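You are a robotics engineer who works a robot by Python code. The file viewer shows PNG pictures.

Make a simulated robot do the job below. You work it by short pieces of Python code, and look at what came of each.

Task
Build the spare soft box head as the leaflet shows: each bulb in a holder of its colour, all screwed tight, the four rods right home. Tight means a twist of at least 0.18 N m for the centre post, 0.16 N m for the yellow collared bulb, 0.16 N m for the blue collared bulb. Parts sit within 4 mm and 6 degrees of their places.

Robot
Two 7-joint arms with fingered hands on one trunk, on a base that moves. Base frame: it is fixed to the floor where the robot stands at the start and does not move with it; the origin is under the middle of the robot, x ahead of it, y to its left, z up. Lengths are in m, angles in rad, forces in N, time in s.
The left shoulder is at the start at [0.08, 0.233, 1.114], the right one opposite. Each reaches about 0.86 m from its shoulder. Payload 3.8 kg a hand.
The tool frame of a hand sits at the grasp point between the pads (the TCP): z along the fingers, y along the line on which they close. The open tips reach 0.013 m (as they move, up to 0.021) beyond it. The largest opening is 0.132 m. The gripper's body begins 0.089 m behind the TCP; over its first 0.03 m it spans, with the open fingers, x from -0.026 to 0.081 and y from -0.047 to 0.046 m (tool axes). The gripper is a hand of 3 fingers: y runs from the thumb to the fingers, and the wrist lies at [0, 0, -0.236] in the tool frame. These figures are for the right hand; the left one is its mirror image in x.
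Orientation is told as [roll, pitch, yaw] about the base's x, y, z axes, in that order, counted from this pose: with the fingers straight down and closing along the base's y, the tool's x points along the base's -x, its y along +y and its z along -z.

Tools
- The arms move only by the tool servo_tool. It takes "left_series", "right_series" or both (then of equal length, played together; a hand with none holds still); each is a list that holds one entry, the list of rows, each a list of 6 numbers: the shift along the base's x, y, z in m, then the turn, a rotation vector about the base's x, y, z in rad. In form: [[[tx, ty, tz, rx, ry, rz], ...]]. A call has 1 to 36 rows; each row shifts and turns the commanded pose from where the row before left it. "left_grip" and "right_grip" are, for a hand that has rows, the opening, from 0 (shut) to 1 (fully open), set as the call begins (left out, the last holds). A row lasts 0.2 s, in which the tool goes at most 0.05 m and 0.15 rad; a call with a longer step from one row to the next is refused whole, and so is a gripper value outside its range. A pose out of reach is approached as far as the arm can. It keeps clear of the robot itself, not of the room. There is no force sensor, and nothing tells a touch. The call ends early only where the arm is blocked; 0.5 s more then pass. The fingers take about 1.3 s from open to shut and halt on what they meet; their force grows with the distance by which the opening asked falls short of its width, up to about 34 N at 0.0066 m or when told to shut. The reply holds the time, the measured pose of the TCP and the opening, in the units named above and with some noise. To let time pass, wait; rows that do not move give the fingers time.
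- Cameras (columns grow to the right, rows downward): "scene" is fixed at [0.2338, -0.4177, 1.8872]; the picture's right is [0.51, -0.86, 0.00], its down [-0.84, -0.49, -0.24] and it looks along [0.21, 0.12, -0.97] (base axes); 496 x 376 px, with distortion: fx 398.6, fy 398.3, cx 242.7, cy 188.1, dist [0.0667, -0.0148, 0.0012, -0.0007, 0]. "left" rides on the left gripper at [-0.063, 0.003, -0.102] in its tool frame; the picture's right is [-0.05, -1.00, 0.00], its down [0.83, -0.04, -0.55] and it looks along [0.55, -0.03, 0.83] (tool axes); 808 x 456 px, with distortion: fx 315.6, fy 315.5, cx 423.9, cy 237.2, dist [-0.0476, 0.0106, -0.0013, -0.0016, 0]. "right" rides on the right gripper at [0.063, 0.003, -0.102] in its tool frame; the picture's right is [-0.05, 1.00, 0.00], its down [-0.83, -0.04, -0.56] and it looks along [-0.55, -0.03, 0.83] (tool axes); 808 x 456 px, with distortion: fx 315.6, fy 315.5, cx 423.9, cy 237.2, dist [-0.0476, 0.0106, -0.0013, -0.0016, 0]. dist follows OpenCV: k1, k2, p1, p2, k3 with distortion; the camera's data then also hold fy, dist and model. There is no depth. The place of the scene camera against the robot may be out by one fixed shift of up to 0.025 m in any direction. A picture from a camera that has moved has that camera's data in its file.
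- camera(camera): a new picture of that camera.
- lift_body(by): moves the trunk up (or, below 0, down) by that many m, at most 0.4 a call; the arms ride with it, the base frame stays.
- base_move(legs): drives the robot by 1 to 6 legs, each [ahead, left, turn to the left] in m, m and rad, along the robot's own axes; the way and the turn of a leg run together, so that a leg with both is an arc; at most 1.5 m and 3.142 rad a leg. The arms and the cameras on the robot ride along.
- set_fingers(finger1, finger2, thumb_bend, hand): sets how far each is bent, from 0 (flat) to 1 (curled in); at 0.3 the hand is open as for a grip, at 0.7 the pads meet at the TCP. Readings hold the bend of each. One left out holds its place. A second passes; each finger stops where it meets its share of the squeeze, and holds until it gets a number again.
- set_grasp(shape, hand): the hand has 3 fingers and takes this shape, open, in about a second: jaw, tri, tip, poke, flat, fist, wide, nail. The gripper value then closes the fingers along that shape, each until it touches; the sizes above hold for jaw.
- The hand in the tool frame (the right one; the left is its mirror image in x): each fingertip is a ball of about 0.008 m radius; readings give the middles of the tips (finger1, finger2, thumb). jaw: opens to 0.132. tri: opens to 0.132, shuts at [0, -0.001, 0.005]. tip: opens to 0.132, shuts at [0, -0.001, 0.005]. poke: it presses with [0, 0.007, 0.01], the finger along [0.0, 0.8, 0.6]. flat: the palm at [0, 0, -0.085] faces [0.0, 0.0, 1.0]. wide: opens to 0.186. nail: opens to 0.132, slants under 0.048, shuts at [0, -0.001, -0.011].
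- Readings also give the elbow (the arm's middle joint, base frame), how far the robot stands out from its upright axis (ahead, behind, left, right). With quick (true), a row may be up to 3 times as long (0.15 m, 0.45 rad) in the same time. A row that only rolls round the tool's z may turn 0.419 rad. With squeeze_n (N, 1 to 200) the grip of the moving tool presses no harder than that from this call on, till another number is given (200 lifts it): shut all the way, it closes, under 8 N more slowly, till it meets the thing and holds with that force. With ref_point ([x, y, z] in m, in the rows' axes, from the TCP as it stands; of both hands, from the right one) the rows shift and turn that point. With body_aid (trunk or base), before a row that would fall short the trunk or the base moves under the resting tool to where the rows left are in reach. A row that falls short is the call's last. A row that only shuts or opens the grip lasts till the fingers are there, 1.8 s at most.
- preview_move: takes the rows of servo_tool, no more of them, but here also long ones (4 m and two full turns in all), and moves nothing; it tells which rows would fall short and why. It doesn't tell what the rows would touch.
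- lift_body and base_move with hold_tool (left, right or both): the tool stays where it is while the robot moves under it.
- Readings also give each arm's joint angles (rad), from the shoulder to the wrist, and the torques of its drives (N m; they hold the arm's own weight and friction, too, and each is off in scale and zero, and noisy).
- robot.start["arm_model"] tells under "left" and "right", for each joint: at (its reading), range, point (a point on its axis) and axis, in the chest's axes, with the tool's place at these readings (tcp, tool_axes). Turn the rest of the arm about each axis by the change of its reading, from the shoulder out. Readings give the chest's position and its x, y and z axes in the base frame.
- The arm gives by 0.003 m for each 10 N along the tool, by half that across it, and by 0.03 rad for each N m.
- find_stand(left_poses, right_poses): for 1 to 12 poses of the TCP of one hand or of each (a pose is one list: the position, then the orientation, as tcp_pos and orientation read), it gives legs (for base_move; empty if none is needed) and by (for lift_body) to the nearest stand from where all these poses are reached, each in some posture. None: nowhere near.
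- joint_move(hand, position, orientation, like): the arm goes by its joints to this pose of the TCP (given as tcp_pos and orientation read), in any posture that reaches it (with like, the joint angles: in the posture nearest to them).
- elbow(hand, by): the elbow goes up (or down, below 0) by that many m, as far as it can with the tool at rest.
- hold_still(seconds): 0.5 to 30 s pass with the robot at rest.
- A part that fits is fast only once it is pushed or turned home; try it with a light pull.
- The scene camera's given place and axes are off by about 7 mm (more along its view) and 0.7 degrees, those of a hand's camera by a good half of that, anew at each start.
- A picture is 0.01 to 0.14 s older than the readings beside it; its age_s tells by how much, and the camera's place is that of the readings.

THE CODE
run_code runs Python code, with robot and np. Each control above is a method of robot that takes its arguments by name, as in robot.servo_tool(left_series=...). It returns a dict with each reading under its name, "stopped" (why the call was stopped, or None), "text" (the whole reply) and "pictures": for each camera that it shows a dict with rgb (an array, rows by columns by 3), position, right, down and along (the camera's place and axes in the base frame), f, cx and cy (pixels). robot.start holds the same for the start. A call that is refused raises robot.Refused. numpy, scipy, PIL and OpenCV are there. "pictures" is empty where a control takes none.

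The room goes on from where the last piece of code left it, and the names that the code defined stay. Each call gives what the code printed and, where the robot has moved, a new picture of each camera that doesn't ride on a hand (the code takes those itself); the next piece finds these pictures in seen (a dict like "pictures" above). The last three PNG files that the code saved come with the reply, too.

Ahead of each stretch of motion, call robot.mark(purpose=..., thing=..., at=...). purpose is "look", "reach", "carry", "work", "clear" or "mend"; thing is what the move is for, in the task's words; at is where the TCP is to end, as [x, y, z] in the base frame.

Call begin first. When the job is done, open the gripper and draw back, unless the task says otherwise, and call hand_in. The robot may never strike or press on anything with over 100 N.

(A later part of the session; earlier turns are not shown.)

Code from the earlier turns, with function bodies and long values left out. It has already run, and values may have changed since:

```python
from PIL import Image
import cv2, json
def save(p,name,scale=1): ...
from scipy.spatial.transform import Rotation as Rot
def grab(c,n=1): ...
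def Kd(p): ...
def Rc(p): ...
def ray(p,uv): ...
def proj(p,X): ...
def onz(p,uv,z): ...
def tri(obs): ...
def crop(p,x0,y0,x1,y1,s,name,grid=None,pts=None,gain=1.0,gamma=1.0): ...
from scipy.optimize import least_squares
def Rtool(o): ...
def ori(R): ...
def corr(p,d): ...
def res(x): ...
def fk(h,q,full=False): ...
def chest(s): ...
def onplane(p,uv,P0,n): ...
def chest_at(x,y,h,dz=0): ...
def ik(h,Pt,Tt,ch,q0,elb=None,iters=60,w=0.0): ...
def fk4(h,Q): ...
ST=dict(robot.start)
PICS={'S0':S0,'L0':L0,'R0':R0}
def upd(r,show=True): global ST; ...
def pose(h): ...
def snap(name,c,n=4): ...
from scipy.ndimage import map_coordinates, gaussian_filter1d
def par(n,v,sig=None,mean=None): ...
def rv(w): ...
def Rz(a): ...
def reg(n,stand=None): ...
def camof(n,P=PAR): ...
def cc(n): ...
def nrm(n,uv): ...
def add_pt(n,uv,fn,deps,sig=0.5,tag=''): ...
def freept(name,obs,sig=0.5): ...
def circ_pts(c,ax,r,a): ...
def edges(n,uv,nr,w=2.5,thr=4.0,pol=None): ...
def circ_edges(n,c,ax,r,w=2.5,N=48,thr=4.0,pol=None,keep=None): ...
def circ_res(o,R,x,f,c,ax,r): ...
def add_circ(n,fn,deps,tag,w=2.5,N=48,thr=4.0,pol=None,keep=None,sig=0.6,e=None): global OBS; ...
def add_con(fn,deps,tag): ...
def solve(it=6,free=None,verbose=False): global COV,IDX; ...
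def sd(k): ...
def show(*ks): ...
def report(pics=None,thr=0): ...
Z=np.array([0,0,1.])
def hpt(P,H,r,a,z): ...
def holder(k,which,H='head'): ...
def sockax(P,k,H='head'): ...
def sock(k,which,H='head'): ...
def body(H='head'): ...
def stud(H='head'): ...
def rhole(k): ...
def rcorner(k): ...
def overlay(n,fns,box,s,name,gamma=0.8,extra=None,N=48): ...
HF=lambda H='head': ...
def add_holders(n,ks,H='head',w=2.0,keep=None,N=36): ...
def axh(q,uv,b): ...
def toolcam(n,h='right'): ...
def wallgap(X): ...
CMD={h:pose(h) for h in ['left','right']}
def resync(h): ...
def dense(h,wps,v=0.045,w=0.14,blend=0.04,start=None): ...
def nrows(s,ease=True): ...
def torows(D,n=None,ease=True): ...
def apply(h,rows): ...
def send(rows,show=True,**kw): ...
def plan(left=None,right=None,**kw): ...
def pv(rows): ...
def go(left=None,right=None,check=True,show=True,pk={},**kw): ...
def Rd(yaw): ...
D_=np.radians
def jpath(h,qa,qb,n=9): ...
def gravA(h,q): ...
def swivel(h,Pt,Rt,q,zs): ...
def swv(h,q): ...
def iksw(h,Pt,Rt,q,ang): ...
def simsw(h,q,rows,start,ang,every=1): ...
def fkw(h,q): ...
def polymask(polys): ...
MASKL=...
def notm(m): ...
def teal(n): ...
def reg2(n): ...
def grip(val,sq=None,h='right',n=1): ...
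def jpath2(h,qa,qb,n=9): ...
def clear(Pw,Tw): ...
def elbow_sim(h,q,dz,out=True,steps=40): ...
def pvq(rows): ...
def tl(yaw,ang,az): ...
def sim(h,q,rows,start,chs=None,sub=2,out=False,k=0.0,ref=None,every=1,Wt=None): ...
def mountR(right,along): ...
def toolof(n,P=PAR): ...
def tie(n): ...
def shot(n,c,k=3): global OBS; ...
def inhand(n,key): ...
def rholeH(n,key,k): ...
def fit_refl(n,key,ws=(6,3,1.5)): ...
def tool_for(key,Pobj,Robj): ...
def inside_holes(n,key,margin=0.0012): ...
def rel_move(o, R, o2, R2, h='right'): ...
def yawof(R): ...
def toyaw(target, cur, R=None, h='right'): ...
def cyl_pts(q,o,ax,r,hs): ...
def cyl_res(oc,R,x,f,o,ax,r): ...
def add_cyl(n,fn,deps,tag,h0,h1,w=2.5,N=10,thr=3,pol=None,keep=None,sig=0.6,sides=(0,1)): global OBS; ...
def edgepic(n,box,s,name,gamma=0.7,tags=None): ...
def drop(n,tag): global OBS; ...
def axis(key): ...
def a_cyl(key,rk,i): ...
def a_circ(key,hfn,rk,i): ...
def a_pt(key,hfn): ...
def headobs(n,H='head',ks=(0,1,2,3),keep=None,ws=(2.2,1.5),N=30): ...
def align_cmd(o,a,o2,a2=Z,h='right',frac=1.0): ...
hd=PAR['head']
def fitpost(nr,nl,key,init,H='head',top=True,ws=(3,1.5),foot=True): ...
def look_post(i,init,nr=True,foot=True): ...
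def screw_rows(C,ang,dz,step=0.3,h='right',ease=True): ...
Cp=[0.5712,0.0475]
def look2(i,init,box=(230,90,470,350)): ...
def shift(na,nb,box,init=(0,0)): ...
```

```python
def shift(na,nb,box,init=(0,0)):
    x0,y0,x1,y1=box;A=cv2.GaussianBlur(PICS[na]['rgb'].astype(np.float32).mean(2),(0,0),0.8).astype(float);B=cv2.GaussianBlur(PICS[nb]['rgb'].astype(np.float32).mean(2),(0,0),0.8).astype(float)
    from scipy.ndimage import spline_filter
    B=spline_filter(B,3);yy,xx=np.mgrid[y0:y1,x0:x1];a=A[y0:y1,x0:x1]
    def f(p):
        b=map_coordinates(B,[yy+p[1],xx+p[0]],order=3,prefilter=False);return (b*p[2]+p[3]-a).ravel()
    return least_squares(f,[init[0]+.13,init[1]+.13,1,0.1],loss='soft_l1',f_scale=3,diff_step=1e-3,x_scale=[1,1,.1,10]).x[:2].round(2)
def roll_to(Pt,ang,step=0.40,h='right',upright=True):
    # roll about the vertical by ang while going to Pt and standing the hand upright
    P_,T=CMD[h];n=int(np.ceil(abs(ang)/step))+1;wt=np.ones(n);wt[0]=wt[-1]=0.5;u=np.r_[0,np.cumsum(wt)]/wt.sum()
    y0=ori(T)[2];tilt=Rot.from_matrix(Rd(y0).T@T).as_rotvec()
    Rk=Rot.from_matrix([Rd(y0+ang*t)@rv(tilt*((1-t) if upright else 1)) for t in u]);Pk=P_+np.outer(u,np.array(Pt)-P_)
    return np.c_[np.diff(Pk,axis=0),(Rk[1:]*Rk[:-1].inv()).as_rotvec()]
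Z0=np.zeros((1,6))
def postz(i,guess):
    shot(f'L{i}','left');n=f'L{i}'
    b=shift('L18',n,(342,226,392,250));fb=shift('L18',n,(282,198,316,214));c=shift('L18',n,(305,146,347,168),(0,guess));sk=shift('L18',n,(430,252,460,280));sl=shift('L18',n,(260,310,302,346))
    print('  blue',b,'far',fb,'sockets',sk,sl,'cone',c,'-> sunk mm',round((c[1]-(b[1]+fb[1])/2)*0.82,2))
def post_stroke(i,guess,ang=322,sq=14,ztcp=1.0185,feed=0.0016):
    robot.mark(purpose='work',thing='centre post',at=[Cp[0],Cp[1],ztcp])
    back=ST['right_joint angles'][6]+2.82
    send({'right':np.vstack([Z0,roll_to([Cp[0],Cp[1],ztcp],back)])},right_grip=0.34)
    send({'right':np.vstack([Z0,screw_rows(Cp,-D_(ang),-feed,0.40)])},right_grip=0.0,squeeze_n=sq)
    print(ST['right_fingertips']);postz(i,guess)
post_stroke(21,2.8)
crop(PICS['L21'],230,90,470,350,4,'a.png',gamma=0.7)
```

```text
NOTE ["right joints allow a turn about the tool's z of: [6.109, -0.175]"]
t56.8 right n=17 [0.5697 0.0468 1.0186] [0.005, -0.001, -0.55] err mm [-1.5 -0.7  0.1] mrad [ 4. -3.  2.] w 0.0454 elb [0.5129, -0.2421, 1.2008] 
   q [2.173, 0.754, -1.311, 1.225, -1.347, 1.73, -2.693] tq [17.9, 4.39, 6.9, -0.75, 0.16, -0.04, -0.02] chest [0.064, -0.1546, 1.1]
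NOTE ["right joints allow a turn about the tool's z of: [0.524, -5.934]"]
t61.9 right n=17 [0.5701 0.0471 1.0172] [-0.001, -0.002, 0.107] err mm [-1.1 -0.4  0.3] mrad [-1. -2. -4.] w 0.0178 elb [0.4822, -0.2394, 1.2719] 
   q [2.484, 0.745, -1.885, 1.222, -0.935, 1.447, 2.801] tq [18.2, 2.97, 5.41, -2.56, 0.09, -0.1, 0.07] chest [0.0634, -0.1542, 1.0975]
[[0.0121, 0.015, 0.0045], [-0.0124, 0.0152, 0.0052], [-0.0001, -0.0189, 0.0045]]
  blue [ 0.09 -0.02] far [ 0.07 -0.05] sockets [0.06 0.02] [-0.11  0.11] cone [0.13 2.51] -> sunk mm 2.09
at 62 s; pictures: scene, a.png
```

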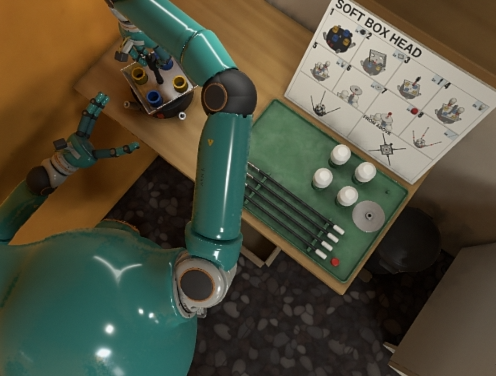

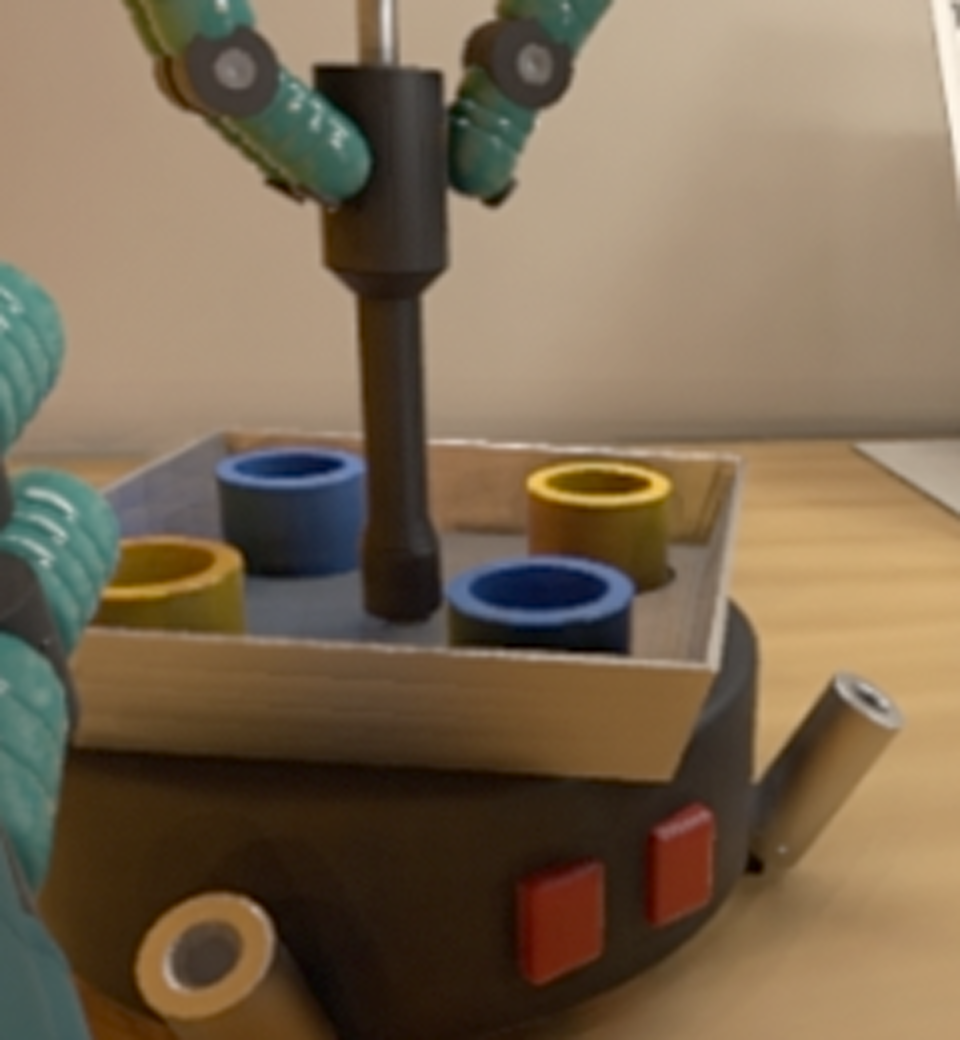

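```python
post_stroke(22,3.8,sq=8,ztcp=1.0175,feed=0.0014)
crop(PICS['L22'],290,195,380,265,10,'a.png',gamma=0.6)
```

```text
NOTE ["right joints allow a turn about the tool's z of: [6.109, -0.175]"]
t66.6 right n=17 [0.5706 0.0465 1.0192] [0.002, -0.002, -0.552] err mm [-0.6 -1.   1.7] mrad [ 1. -3. -1.] w 0.044 elb [0.5114, -0.2398, 1.197] 
   q [2.169, 0.749, -1.299, 1.218, -1.356, 1.742, -2.691] tq [18.11, 3.47, 6.8, -1.24, 0.15, 0.03, 0.02] chest [0.0637, -0.1539, 1.0997]
NOTE ["right joints allow a turn about the tool's z of: [0.524, -5.934]"]
t71.3 right n=17 [0.5699 0.0481 1.017 ] [0.001, -0.001, 0.11] err mm [-1.3  0.6  0.9] mrad [ 1. -1. -2.] w 0.0169 elb [0.4817, -0.2373, 1.2726] 
   q [2.473, 0.747, -1.878, 1.225, -0.944, 1.445, 2.803] tq [17.78, 3.72, 5.57, -2.25, 0.03, -0.1, 0.07] chest [0.0637, -0.1538, 1.0994]
[[0.012, 0.0153, 0.0045], [-0.0122, 0.0153, 0.0055], [-0.0006, -0.0198, 0.0041]]
  blue [ 0.1 -0. ] far [0.13 0.  ] sockets [0.04 0.03] [-0.01  0.04] cone [0.38 3.9 ] -> sunk mm 3.2
at 71 s; pictures: scene, a.png
```

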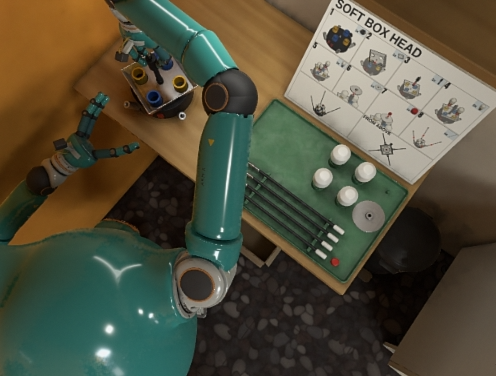

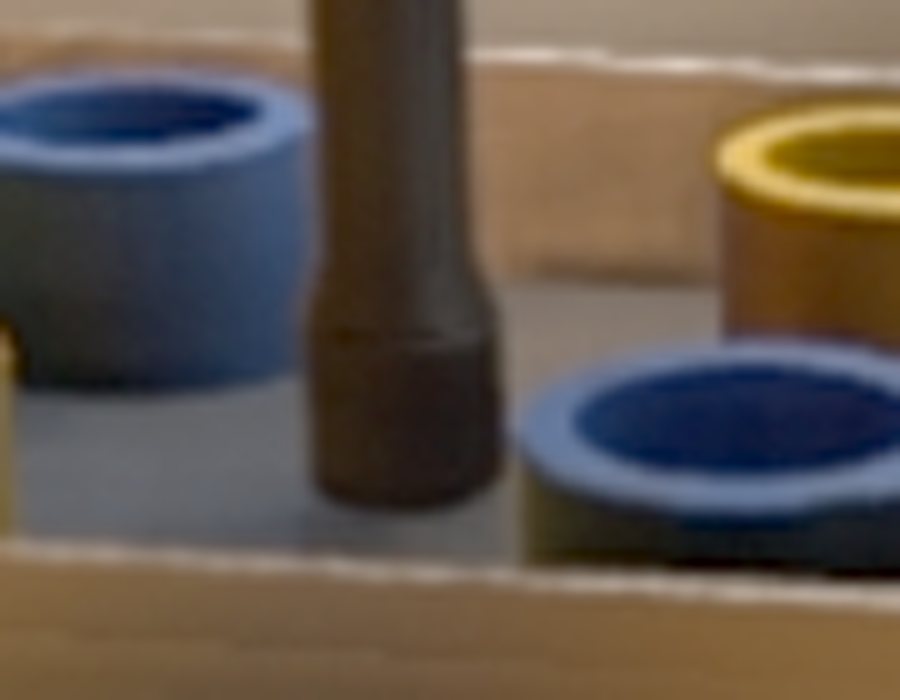

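```python
post_stroke(23,5.2,sq=5,ztcp=1.0165,feed=0.0014)
crop(PICS['L23'],290,195,380,265,10,'a.png',gamma=0.6)
```

```text
NOTE ["right joints allow a turn about the tool's z of: [6.109, -0.175]"]
t76.0 right n=17 [0.5702 0.0469 1.0152] [0.002, 0.002, -0.547] err mm [-1.  -0.6 -1.3] mrad [3. 1. 1.] w 0.0453 elb [0.5134, -0.2401, 1.1938] 
   q [2.149, 0.75, -1.285, 1.227, -1.368, 1.738, -2.693] tq [17.89, 3.72, 7.33, -0.76, 0.02, 0.0, -0.01] chest [0.063, -0.1543, 1.1012]
NOTE ["right joints allow a turn about the tool's z of: [0.524, -5.934]"]
t81.1 right n=17 [0.5718 0.0467 1.0145] [-0.002, -0.001, 0.111] err mm [ 0.6 -0.8 -0.6] mrad [-2. -1. -4.] w 0.0192 elb [0.4815, -0.2372, 1.2667] 
   q [2.449, 0.747, -1.843, 1.22, -0.97, 1.461, 2.81] tq [16.94, 3.1, 4.95, -1.71, 0.08, -0.08, 0.07] chest [0.0639, -0.1541, 1.1004]
[[0.0116, 0.0154, 0.0053], [-0.012, 0.0149, 0.0052], [-0.0004, -0.0204, 0.0039]]
  blue [ 0.17 -0.45] far [ 0.31 -0.41] sockets [ 0.11 -0.27] [ 0.01 -0.4 ] cone [0.33 4.63] -> sunk mm 4.15
at 81 s; pictures: scene, a.png
```

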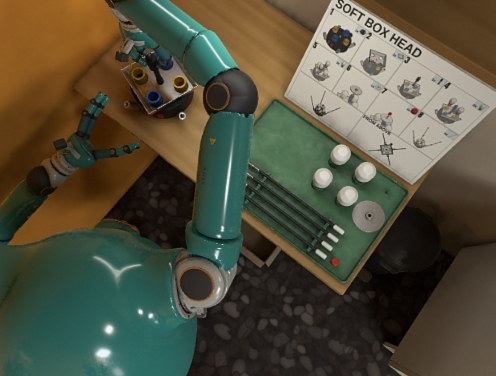

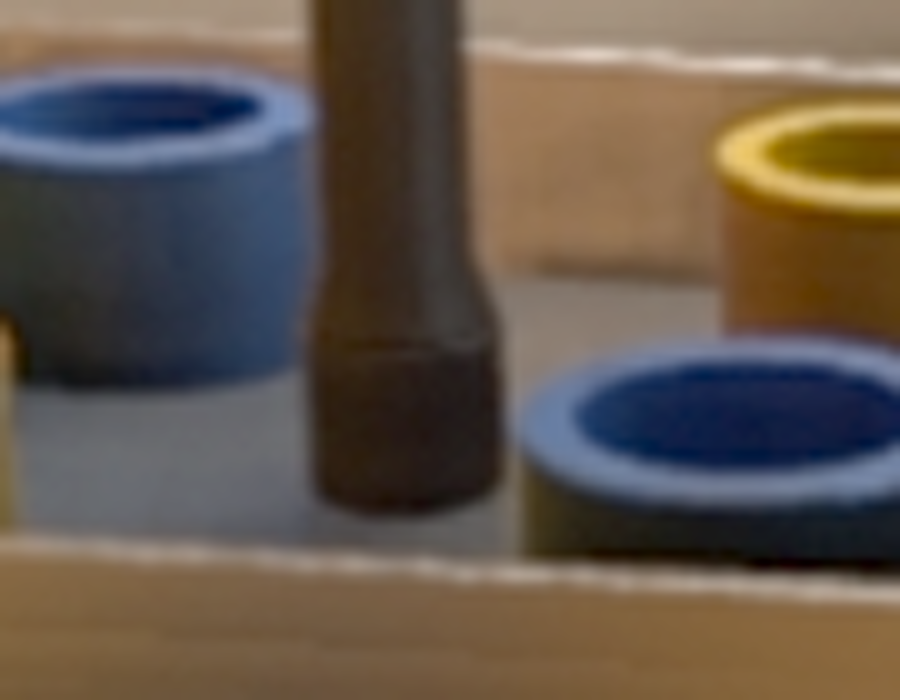

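```python
def headmoved(ref,n):
    a=shift(ref,n,(260,310,302,346));b=shift(ref,n,(430,252,460,280));c=shift(ref,n,(358,288,412,338));return a,b,c
ztcp=1.0155
robot.mark(purpose='work',thing='centre post',at=[Cp[0],Cp[1],ztcp])
send({'right':np.vstack([Z0,roll_to([Cp[0],Cp[1],ztcp],ST['right_joint angles'][6]+2.82)])},right_grip=0.34)
send({'right':np.vstack([Z0,screw_rows(Cp,-D_(70),-0.0005,0.40)])},right_grip=0.0,squeeze_n=16)
tot=70;LOG=[]
for i in range(11):
    shot('Lx','left',2);a,b,c=headmoved('L23','Lx');P_,R_=pose('right');lag=Rot.from_matrix(R_@CMD['right'][1].T).as_rotvec()[2]
    print(tot,'tq7',ST['right_joint torques'][6],'lag',round(lag*1000),'head px',a,b,c,ST['right_fingertips'][2])
    if max(abs(a[0]),abs(c[0]))>1.5 or ST['right_joint torques'][6]>0.25: break
    if ST['right_joint angles'][6]>2.55: break
    send({'right':screw_rows(Cp,-D_(22),-0.0001,0.40,ease=False)},show=False);tot+=22
postz(24,6);crop(PICS['L24'],230,90,470,350,4,'a.png',gamma=0.7)
```

```text
NOTE ["right joints allow a turn about the tool's z of: [6.109, -0.175]"]
t86.4 right n=17 [0.5722 0.046  1.0131] [-0.005, 0.002, -0.538] err mm [ 1.  -1.5 -2.4] mrad [-3.  4. -0.] w 0.044 elb [0.5153, -0.2402, 1.1961] 
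   q [2.159, 0.747, -1.299, 1.22, -1.36, 1.738, -2.704] tq [18.34, 4.29, 6.69, -0.76, 0.01, -0.08, -0.01] chest [0.0641, -0.1539, 1.1002]
NOTE ["right joints allow a turn about the tool's z of: [4.887, -1.396]"]
t88.9 right n=6 [0.5718 0.0465 1.0134] [0.0, 0.002, -1.765] err mm [ 0.6 -1.  -1.6] mrad [ 2. -0. -5.] w 0.0179 elb [0.5096, -0.2406, 1.2063] 
   q [2.21, 0.761, -1.388, 1.225, -1.297, 1.688, -1.489] tq [17.03, 3.75, 6.42, -1.26, 0.11, -0.07, -0.03] chest [0.0637, -0.1536, 1.0982]
70 tq7 -0.03 lag -5 head px [-0.23  0.89] [-0.26  0.62] [-0.14  0.77] [0.0002, -0.0185, 0.004]
NOTE ["right joints allow a turn about the tool's z of: [4.538, -1.92]"]
92 tq7 0.0 lag 0 head px [ 0.06 -0.21] [-0.12 -0.06] [-0.05  0.04] [0.0002, -0.0185, 0.004]
NOTE ["right joints allow a turn about the tool's z of: [3.84, -2.269]"]
114 tq7 0.03 lag -4 head px [0.02 0.17] [-0.01  0.06] [-0.    0.19] [0.0002, -0.0185, 0.004]
NOTE ["right joints allow a turn about the tool's z of: [3.491, -2.618]"]
136 tq7 0.07 lag -6 head px [-0.01 -0.27] [-0.13 -0.16] [-0.08 -0.15] [0.0002, -0.0185, 0.004]
NOTE ["right joints allow a turn about the tool's z of: [3.316, -2.967]"]
158 tq7 0.04 lag -4 head px [-0.12  0.34] [-0.19  0.26] [-0.1   0.45] [0.0002, -0.0185, 0.004]
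NOTE ["right joints allow a turn about the tool's z of: [2.967, -3.316]"]
180 tq7 0.05 lag -7 head px [-0.05  0.25] [-0.07  0.2 ] [0.   0.38] [0.0002, -0.0185, 0.004]
NOTE ["right joints allow a turn about the tool's z of: [2.618, -3.84]"]
202 tq7 -0.02 lag -9 head px [-1.38 -4.12] [-0.13 -2.89] [-0.55 -3.02] [0.0003, -0.0191, 0.0032]
NOTE ["right joints allow a turn about the tool's z of: [1.92, -4.189]"]
224 tq7 0.05 lag -4 head px [-0.51  0.36] [-0.17  0.6 ] [-0.35  0.65] [0.0003, -0.0191, 0.0032]
NOTE ["right joints allow a turn about the tool's z of: [1.571, -4.538]"]
246 tq7 0.14 lag -4 head px [-0.49  0.16] [-0.13  0.32] [-0.26  0.38] [0.0003, -0.0191, 0.0032]
NOTE ["right joints allow a turn about the tool's z of: [1.396, -4.887]"]
268 tq7 0.17 lag 0 head px [-0.45 -0.06] [-0.1   0.19] [-0.29  0.26] [0.0003, -0.0191, 0.0032]
NOTE ["right joints allow a turn about the tool's z of: [1.047, -5.236]"]
290 tq7 0.32 lag 5 head px [-0.21 -0.44] [-0.03 -0.05] [-0.13 -0.11] [0.0003, -0.0191, 0.0032]
  blue [ 0.17 -0.58] far [ 0.54 -0.61] sockets [ 0.07 -0.32] [-0.19 -0.83] cone [0.5  5.53] -> sunk mm 5.02
at 95 s; pictures: scene, a.png
```

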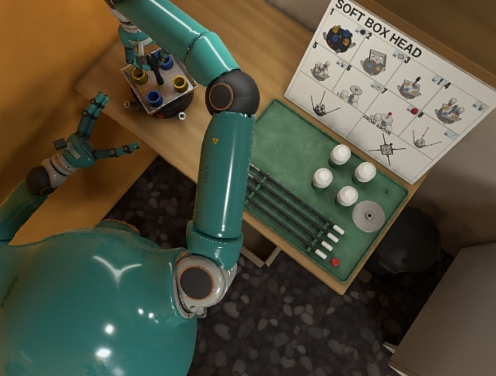

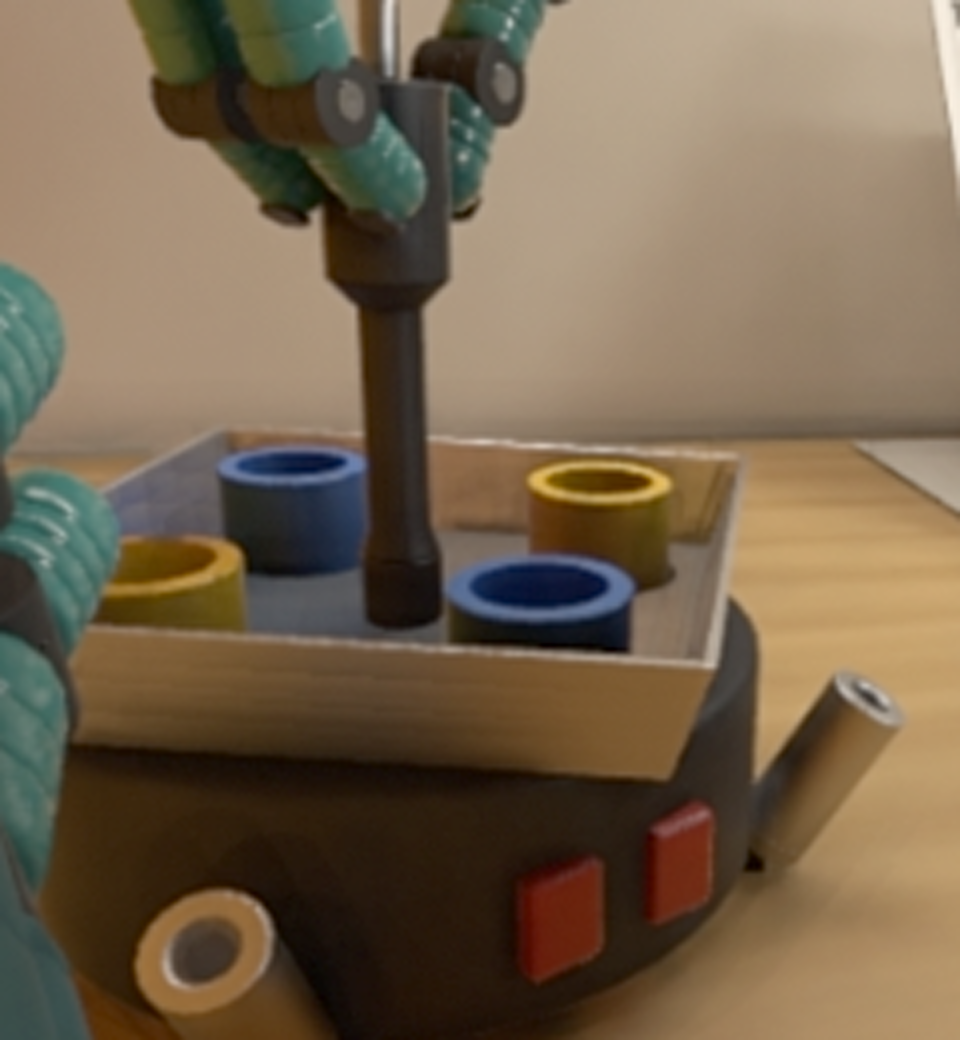

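```python
send({'right':np.vstack([Z0,screw_rows(Cp,-D_(12),0,0.11,ease=False)])},right_grip=0.0,squeeze_n=28)
shot('L25','left');print(headmoved('L23','L25'),ST['right_fingertips'])
shot('R25','right');a=np.hstack([crop(PICS['R25'],280,20,580,320,3,None,gamma=0.6),crop(PICS['L25'],200,70,500,370,3,None,gamma=0.7)]);Image.fromarray(a).save('a.png')
```

```text
NOTE ["right joints allow a turn about the tool's z of: [0.873, -5.585]"]
t96.2 right n=3 [0.5714 0.0471 1.0125] [0.003, 0.004, 0.479] err mm [ 0.2 -0.4 -1.5] mrad [1. 5. 5.] w 0.0191 elb [0.487, -0.2393, 1.2582] 
   q [2.436, 0.754, -1.813, 1.22, -0.99, 1.477, 2.45] tq [18.37, 3.35, 6.32, -2.21, 0.5, -0.48, 0.44] chest [0.0629, -0.1545, 1.0995]
(array([-0.82,  0.33]), array([-0.25,  0.43]), array([-0.5 ,  0.52])) [[0.0117, 0.0142, 0.0038], [-0.0115, 0.0146, 0.0052], [-0.0001, -0.0178, 0.0026]]
at 96 s; pictures: scene, a.png
```

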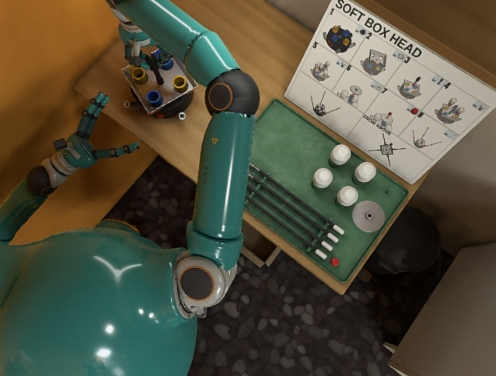

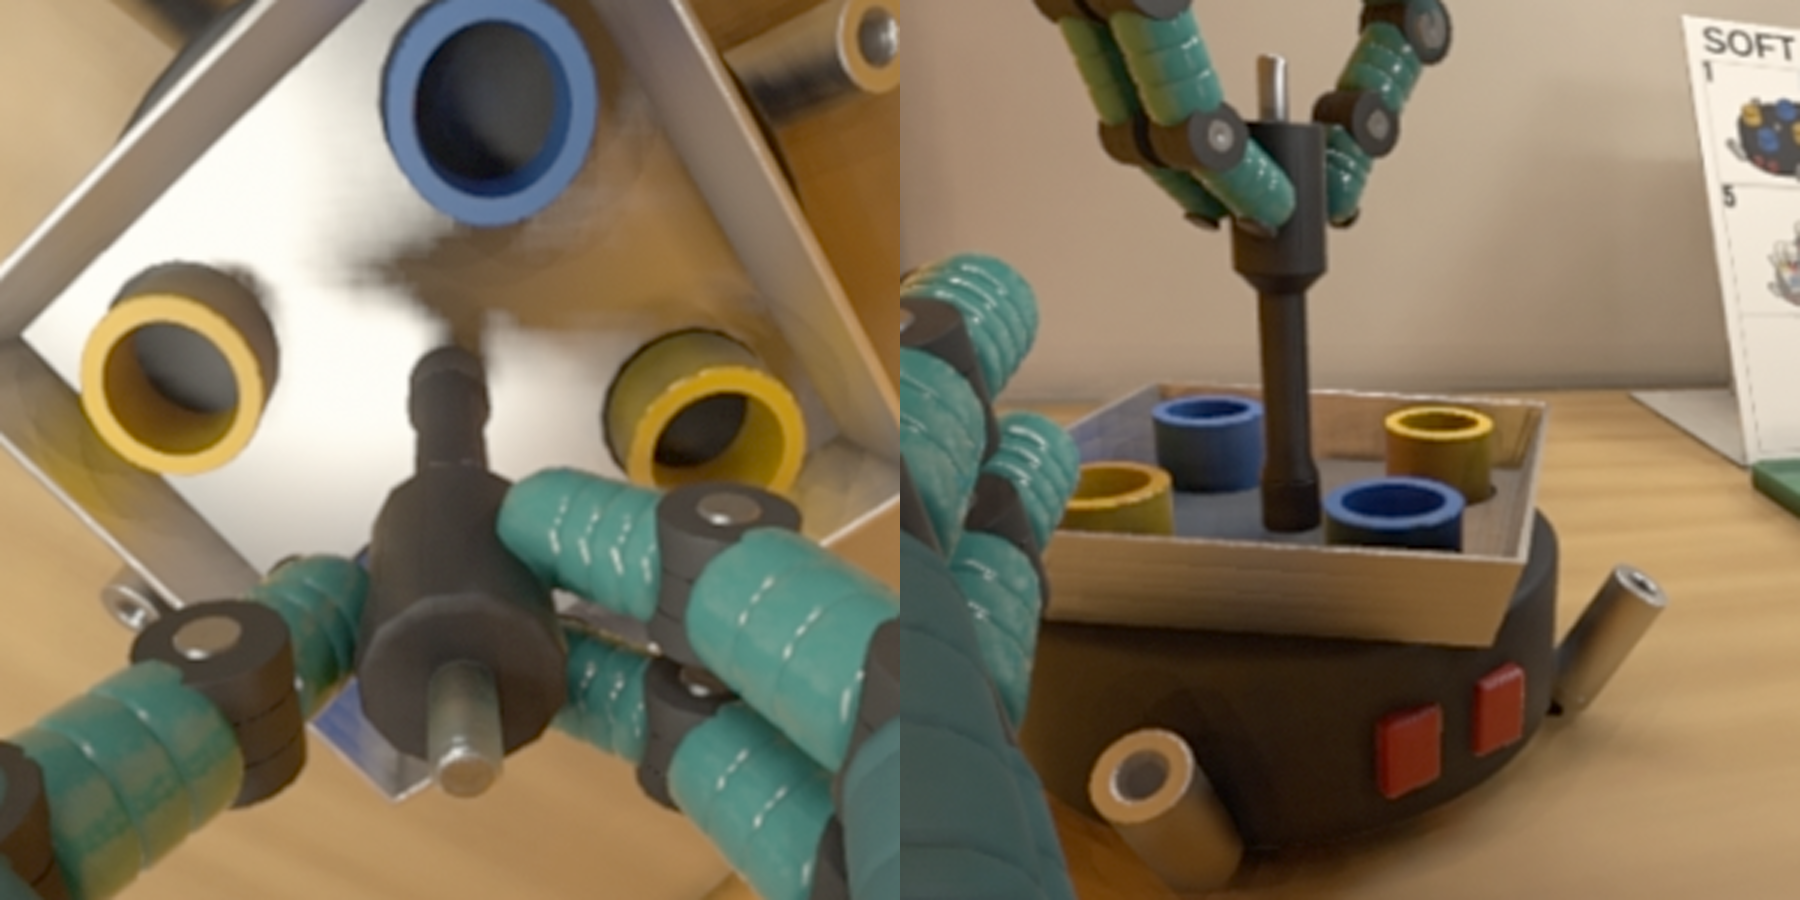

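```python
P0=CMD['right'][0].copy();dH=0.043*np.array([-0.129,-0.992,0])
robot.mark(purpose='carry',thing='soft box head',at=(P0+dH).tolist())
go(right=[(P0+[0,0,0.010],None,0.004)],right_grip=0.0,squeeze_n=32)
shot('L26','left');print(headmoved('L23','L26'),ST['right_fingertips']);crop(PICS['L26'],200,70,500,400,3,'a.png',gamma=0.7)
```

```text
preview 4 rows: every row is in reach
NOTE ["right joints allow a turn about the tool's z of: [0.873, -5.585]"]
t97.3 right n=4 [0.5721 0.0468 1.0159] [0.002, 0.001, 0.471] err mm [ 0.9 -0.7 -8.1] mrad [ 1.  2. -3.] w 0.0181 elb [0.4842, -0.2401, 1.2672] 
   q [2.443, 0.757, -1.812, 1.223, -0.99, 1.48, 2.459] tq [27.57, 5.65, 10.73, -4.43, 0.07, 0.0, 0.03] chest [0.0642, -0.1541, 1.0975]
(array([ 27.5 , -11.18]), array([2.41, 0.27]), array([-4.57,  0.71])) [[0.012, 0.0146, 0.0049], [-0.0115, 0.0146, 0.0052], [-0.0001, -0.0178, 0.0026]]
at 98 s; pictures: scene, a.png
```

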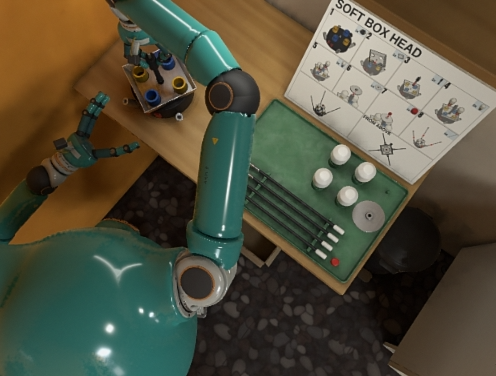

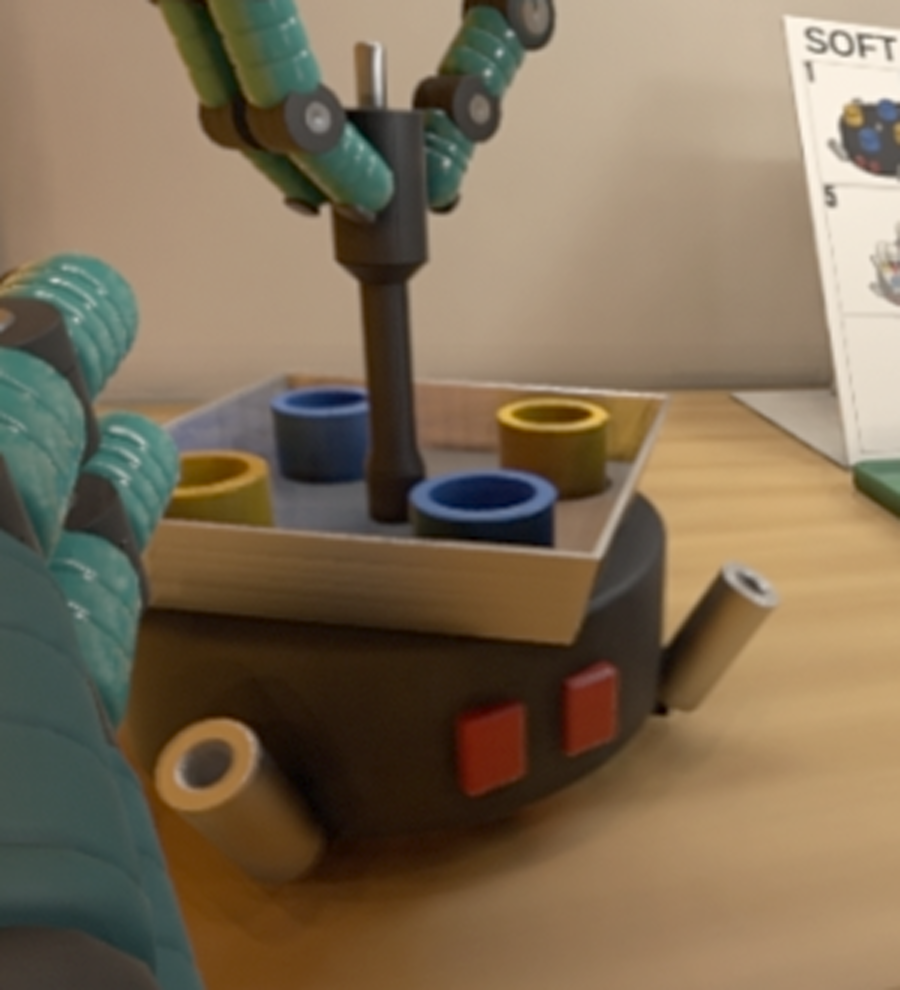

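```python
P1=P0+dH
go(right=[(P0+[0,0,0.016],None,0.004),(P1+[0,0,0.016],np.array([0,0,-D_(9)]),0.011),(P1+[0,0,0.005],None,0.004),(P1+[0,0,-0.001],None,0.003)],pk=dict(blend=0.003,w=0.05))
shot('L27','left');shot('R27','right');print(ST['right_fingertips'])
a=np.hstack([crop(PICS['R27'],280,20,580,320,3,None,gamma=0.6),crop(PICS['L27'],250,70,550,370,3,None,gamma=0.7)]);Image.fromarray(a).save('a.png')
```

```text
preview 11 rows: every row is in reach
NOTE ["right joints allow a turn about the tool's z of: [0.349, -5.76]"]
t100.4 right n=11 [0.5676 0.0041 1.0148] [0.003, 0.002, 0.309] err mm [ 1.9 -0.7  1.8] mrad [ 2.  3. -8.] w 0.0184 elb [0.4905, -0.2828, 1.2764] 
   q [2.477, 0.897, -1.847, 1.417, -0.997, 1.435, 2.656] tq [21.56, 2.52, 10.22, -3.4, 0.29, -0.69, -0.06] chest [0.0638, -0.154, 1.0985]
[[0.012, 0.0146, 0.0049], [-0.0115, 0.0146, 0.0052], [-0.0001, -0.0178, 0.0026]]
at 100 s; pictures: scene, a.png
```

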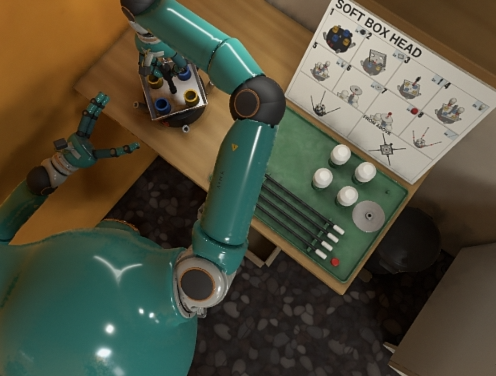

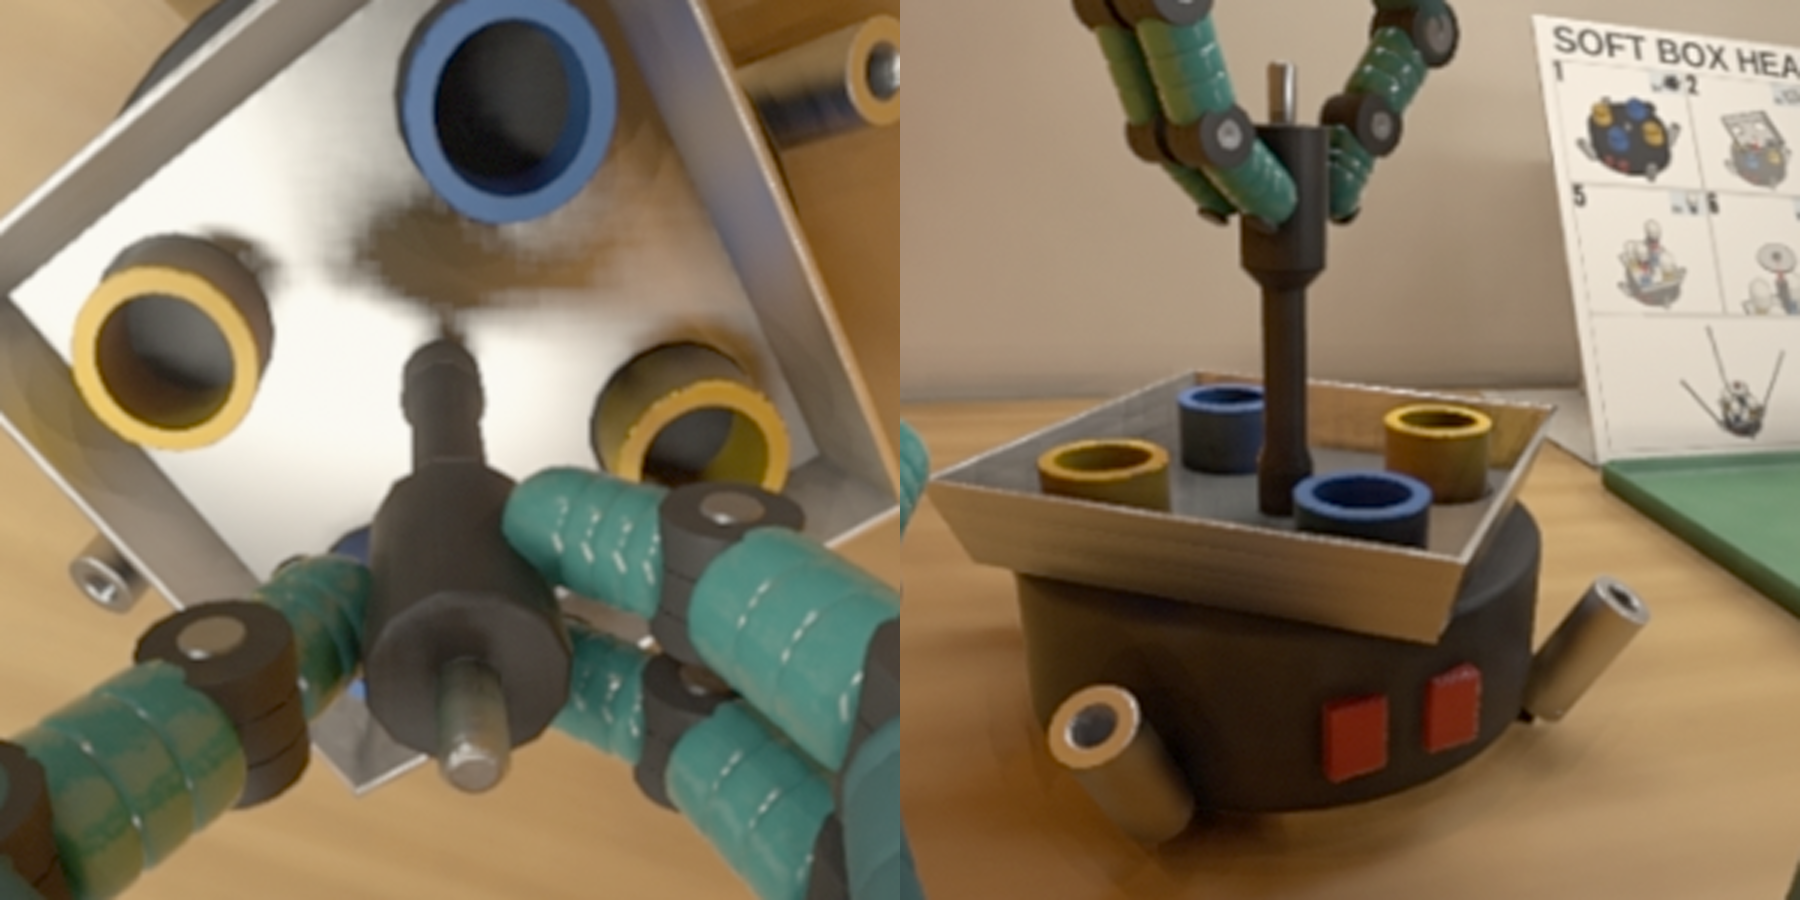

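```python
go(right=[(CMD['right'][0]+[0,0,-0.0035],None,0.002)])
robot.mark(purpose='clear',thing='centre post',at=(CMD['right'][0]+[0,0,0.06]).tolist())
grip(0.55)
shot('L28','left');shot('R28','right');shot('S4','scene',6)
par('H2',[0.5712+dH[0],0.0472+dH[1],0.318-D_(13)],[.01,.01,.1])
q=cc('R28');print([onz(q,np.array(uv),0.9354).round(4) for uv in [(450,52),(337,134)]])
overlay('R28',HF('H2'),(250,0,620,320),4,'a.png',N=16,gamma=0.6);overlay('L28',HF('H2'),(250,70,550,370),4,'b.png',N=16,gamma=0.7)
```

```text
preview 3 rows: every row is in reach
NOTE ["right joints allow a turn about the tool's z of: [0.349, -5.76]"]
t101.1 right n=3 [0.5672 0.004  1.0142] [0.005, 0.0, 0.309] err mm [ 1.5 -0.8  4.7] mrad [ 5.  2. -8.] w 0.0185 elb [0.4908, -0.2845, 1.2752] 
   q [2.475, 0.899, -1.845, 1.421, -1.0, 1.433, 2.656] tq [18.71, 1.4, 8.93, -2.6, 0.25, -1.48, 0.01] chest [0.0634, -0.1543, 1.0985]
NOTE ["right joints allow a turn about the tool's z of: [0.349, -5.76]"]
t103.3 right n=1 [0.5656 0.0047 1.0083] [-0.001, 0.001, 0.311] err mm [-0.1 -0.1 -1.2] mrad [-1.  1. -6.] w 0.0719 elb [0.4923, -0.2849, 1.2713] 
   q [2.468, 0.895, -1.848, 1.428, -1.004, 1.424, 2.662] tq [17.25, 2.75, 6.3, -2.39, 0.12, 0.08, -0.04] chest [0.0636, -0.1541, 1.0981]
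   tips [[0.0123, 0.043, 0.0051], [-0.0115, 0.0443, 0.0047], [0.0003, -0.0452, 0.0042]] [0.48, 0.48, 0.48]
[array([ 5.091e-01, -8.000e-04,  9.354e-01]), array([ 0.564 , -0.0501,  0.9354])]
at 103 s; pictures: scene, a.png, b.png
```

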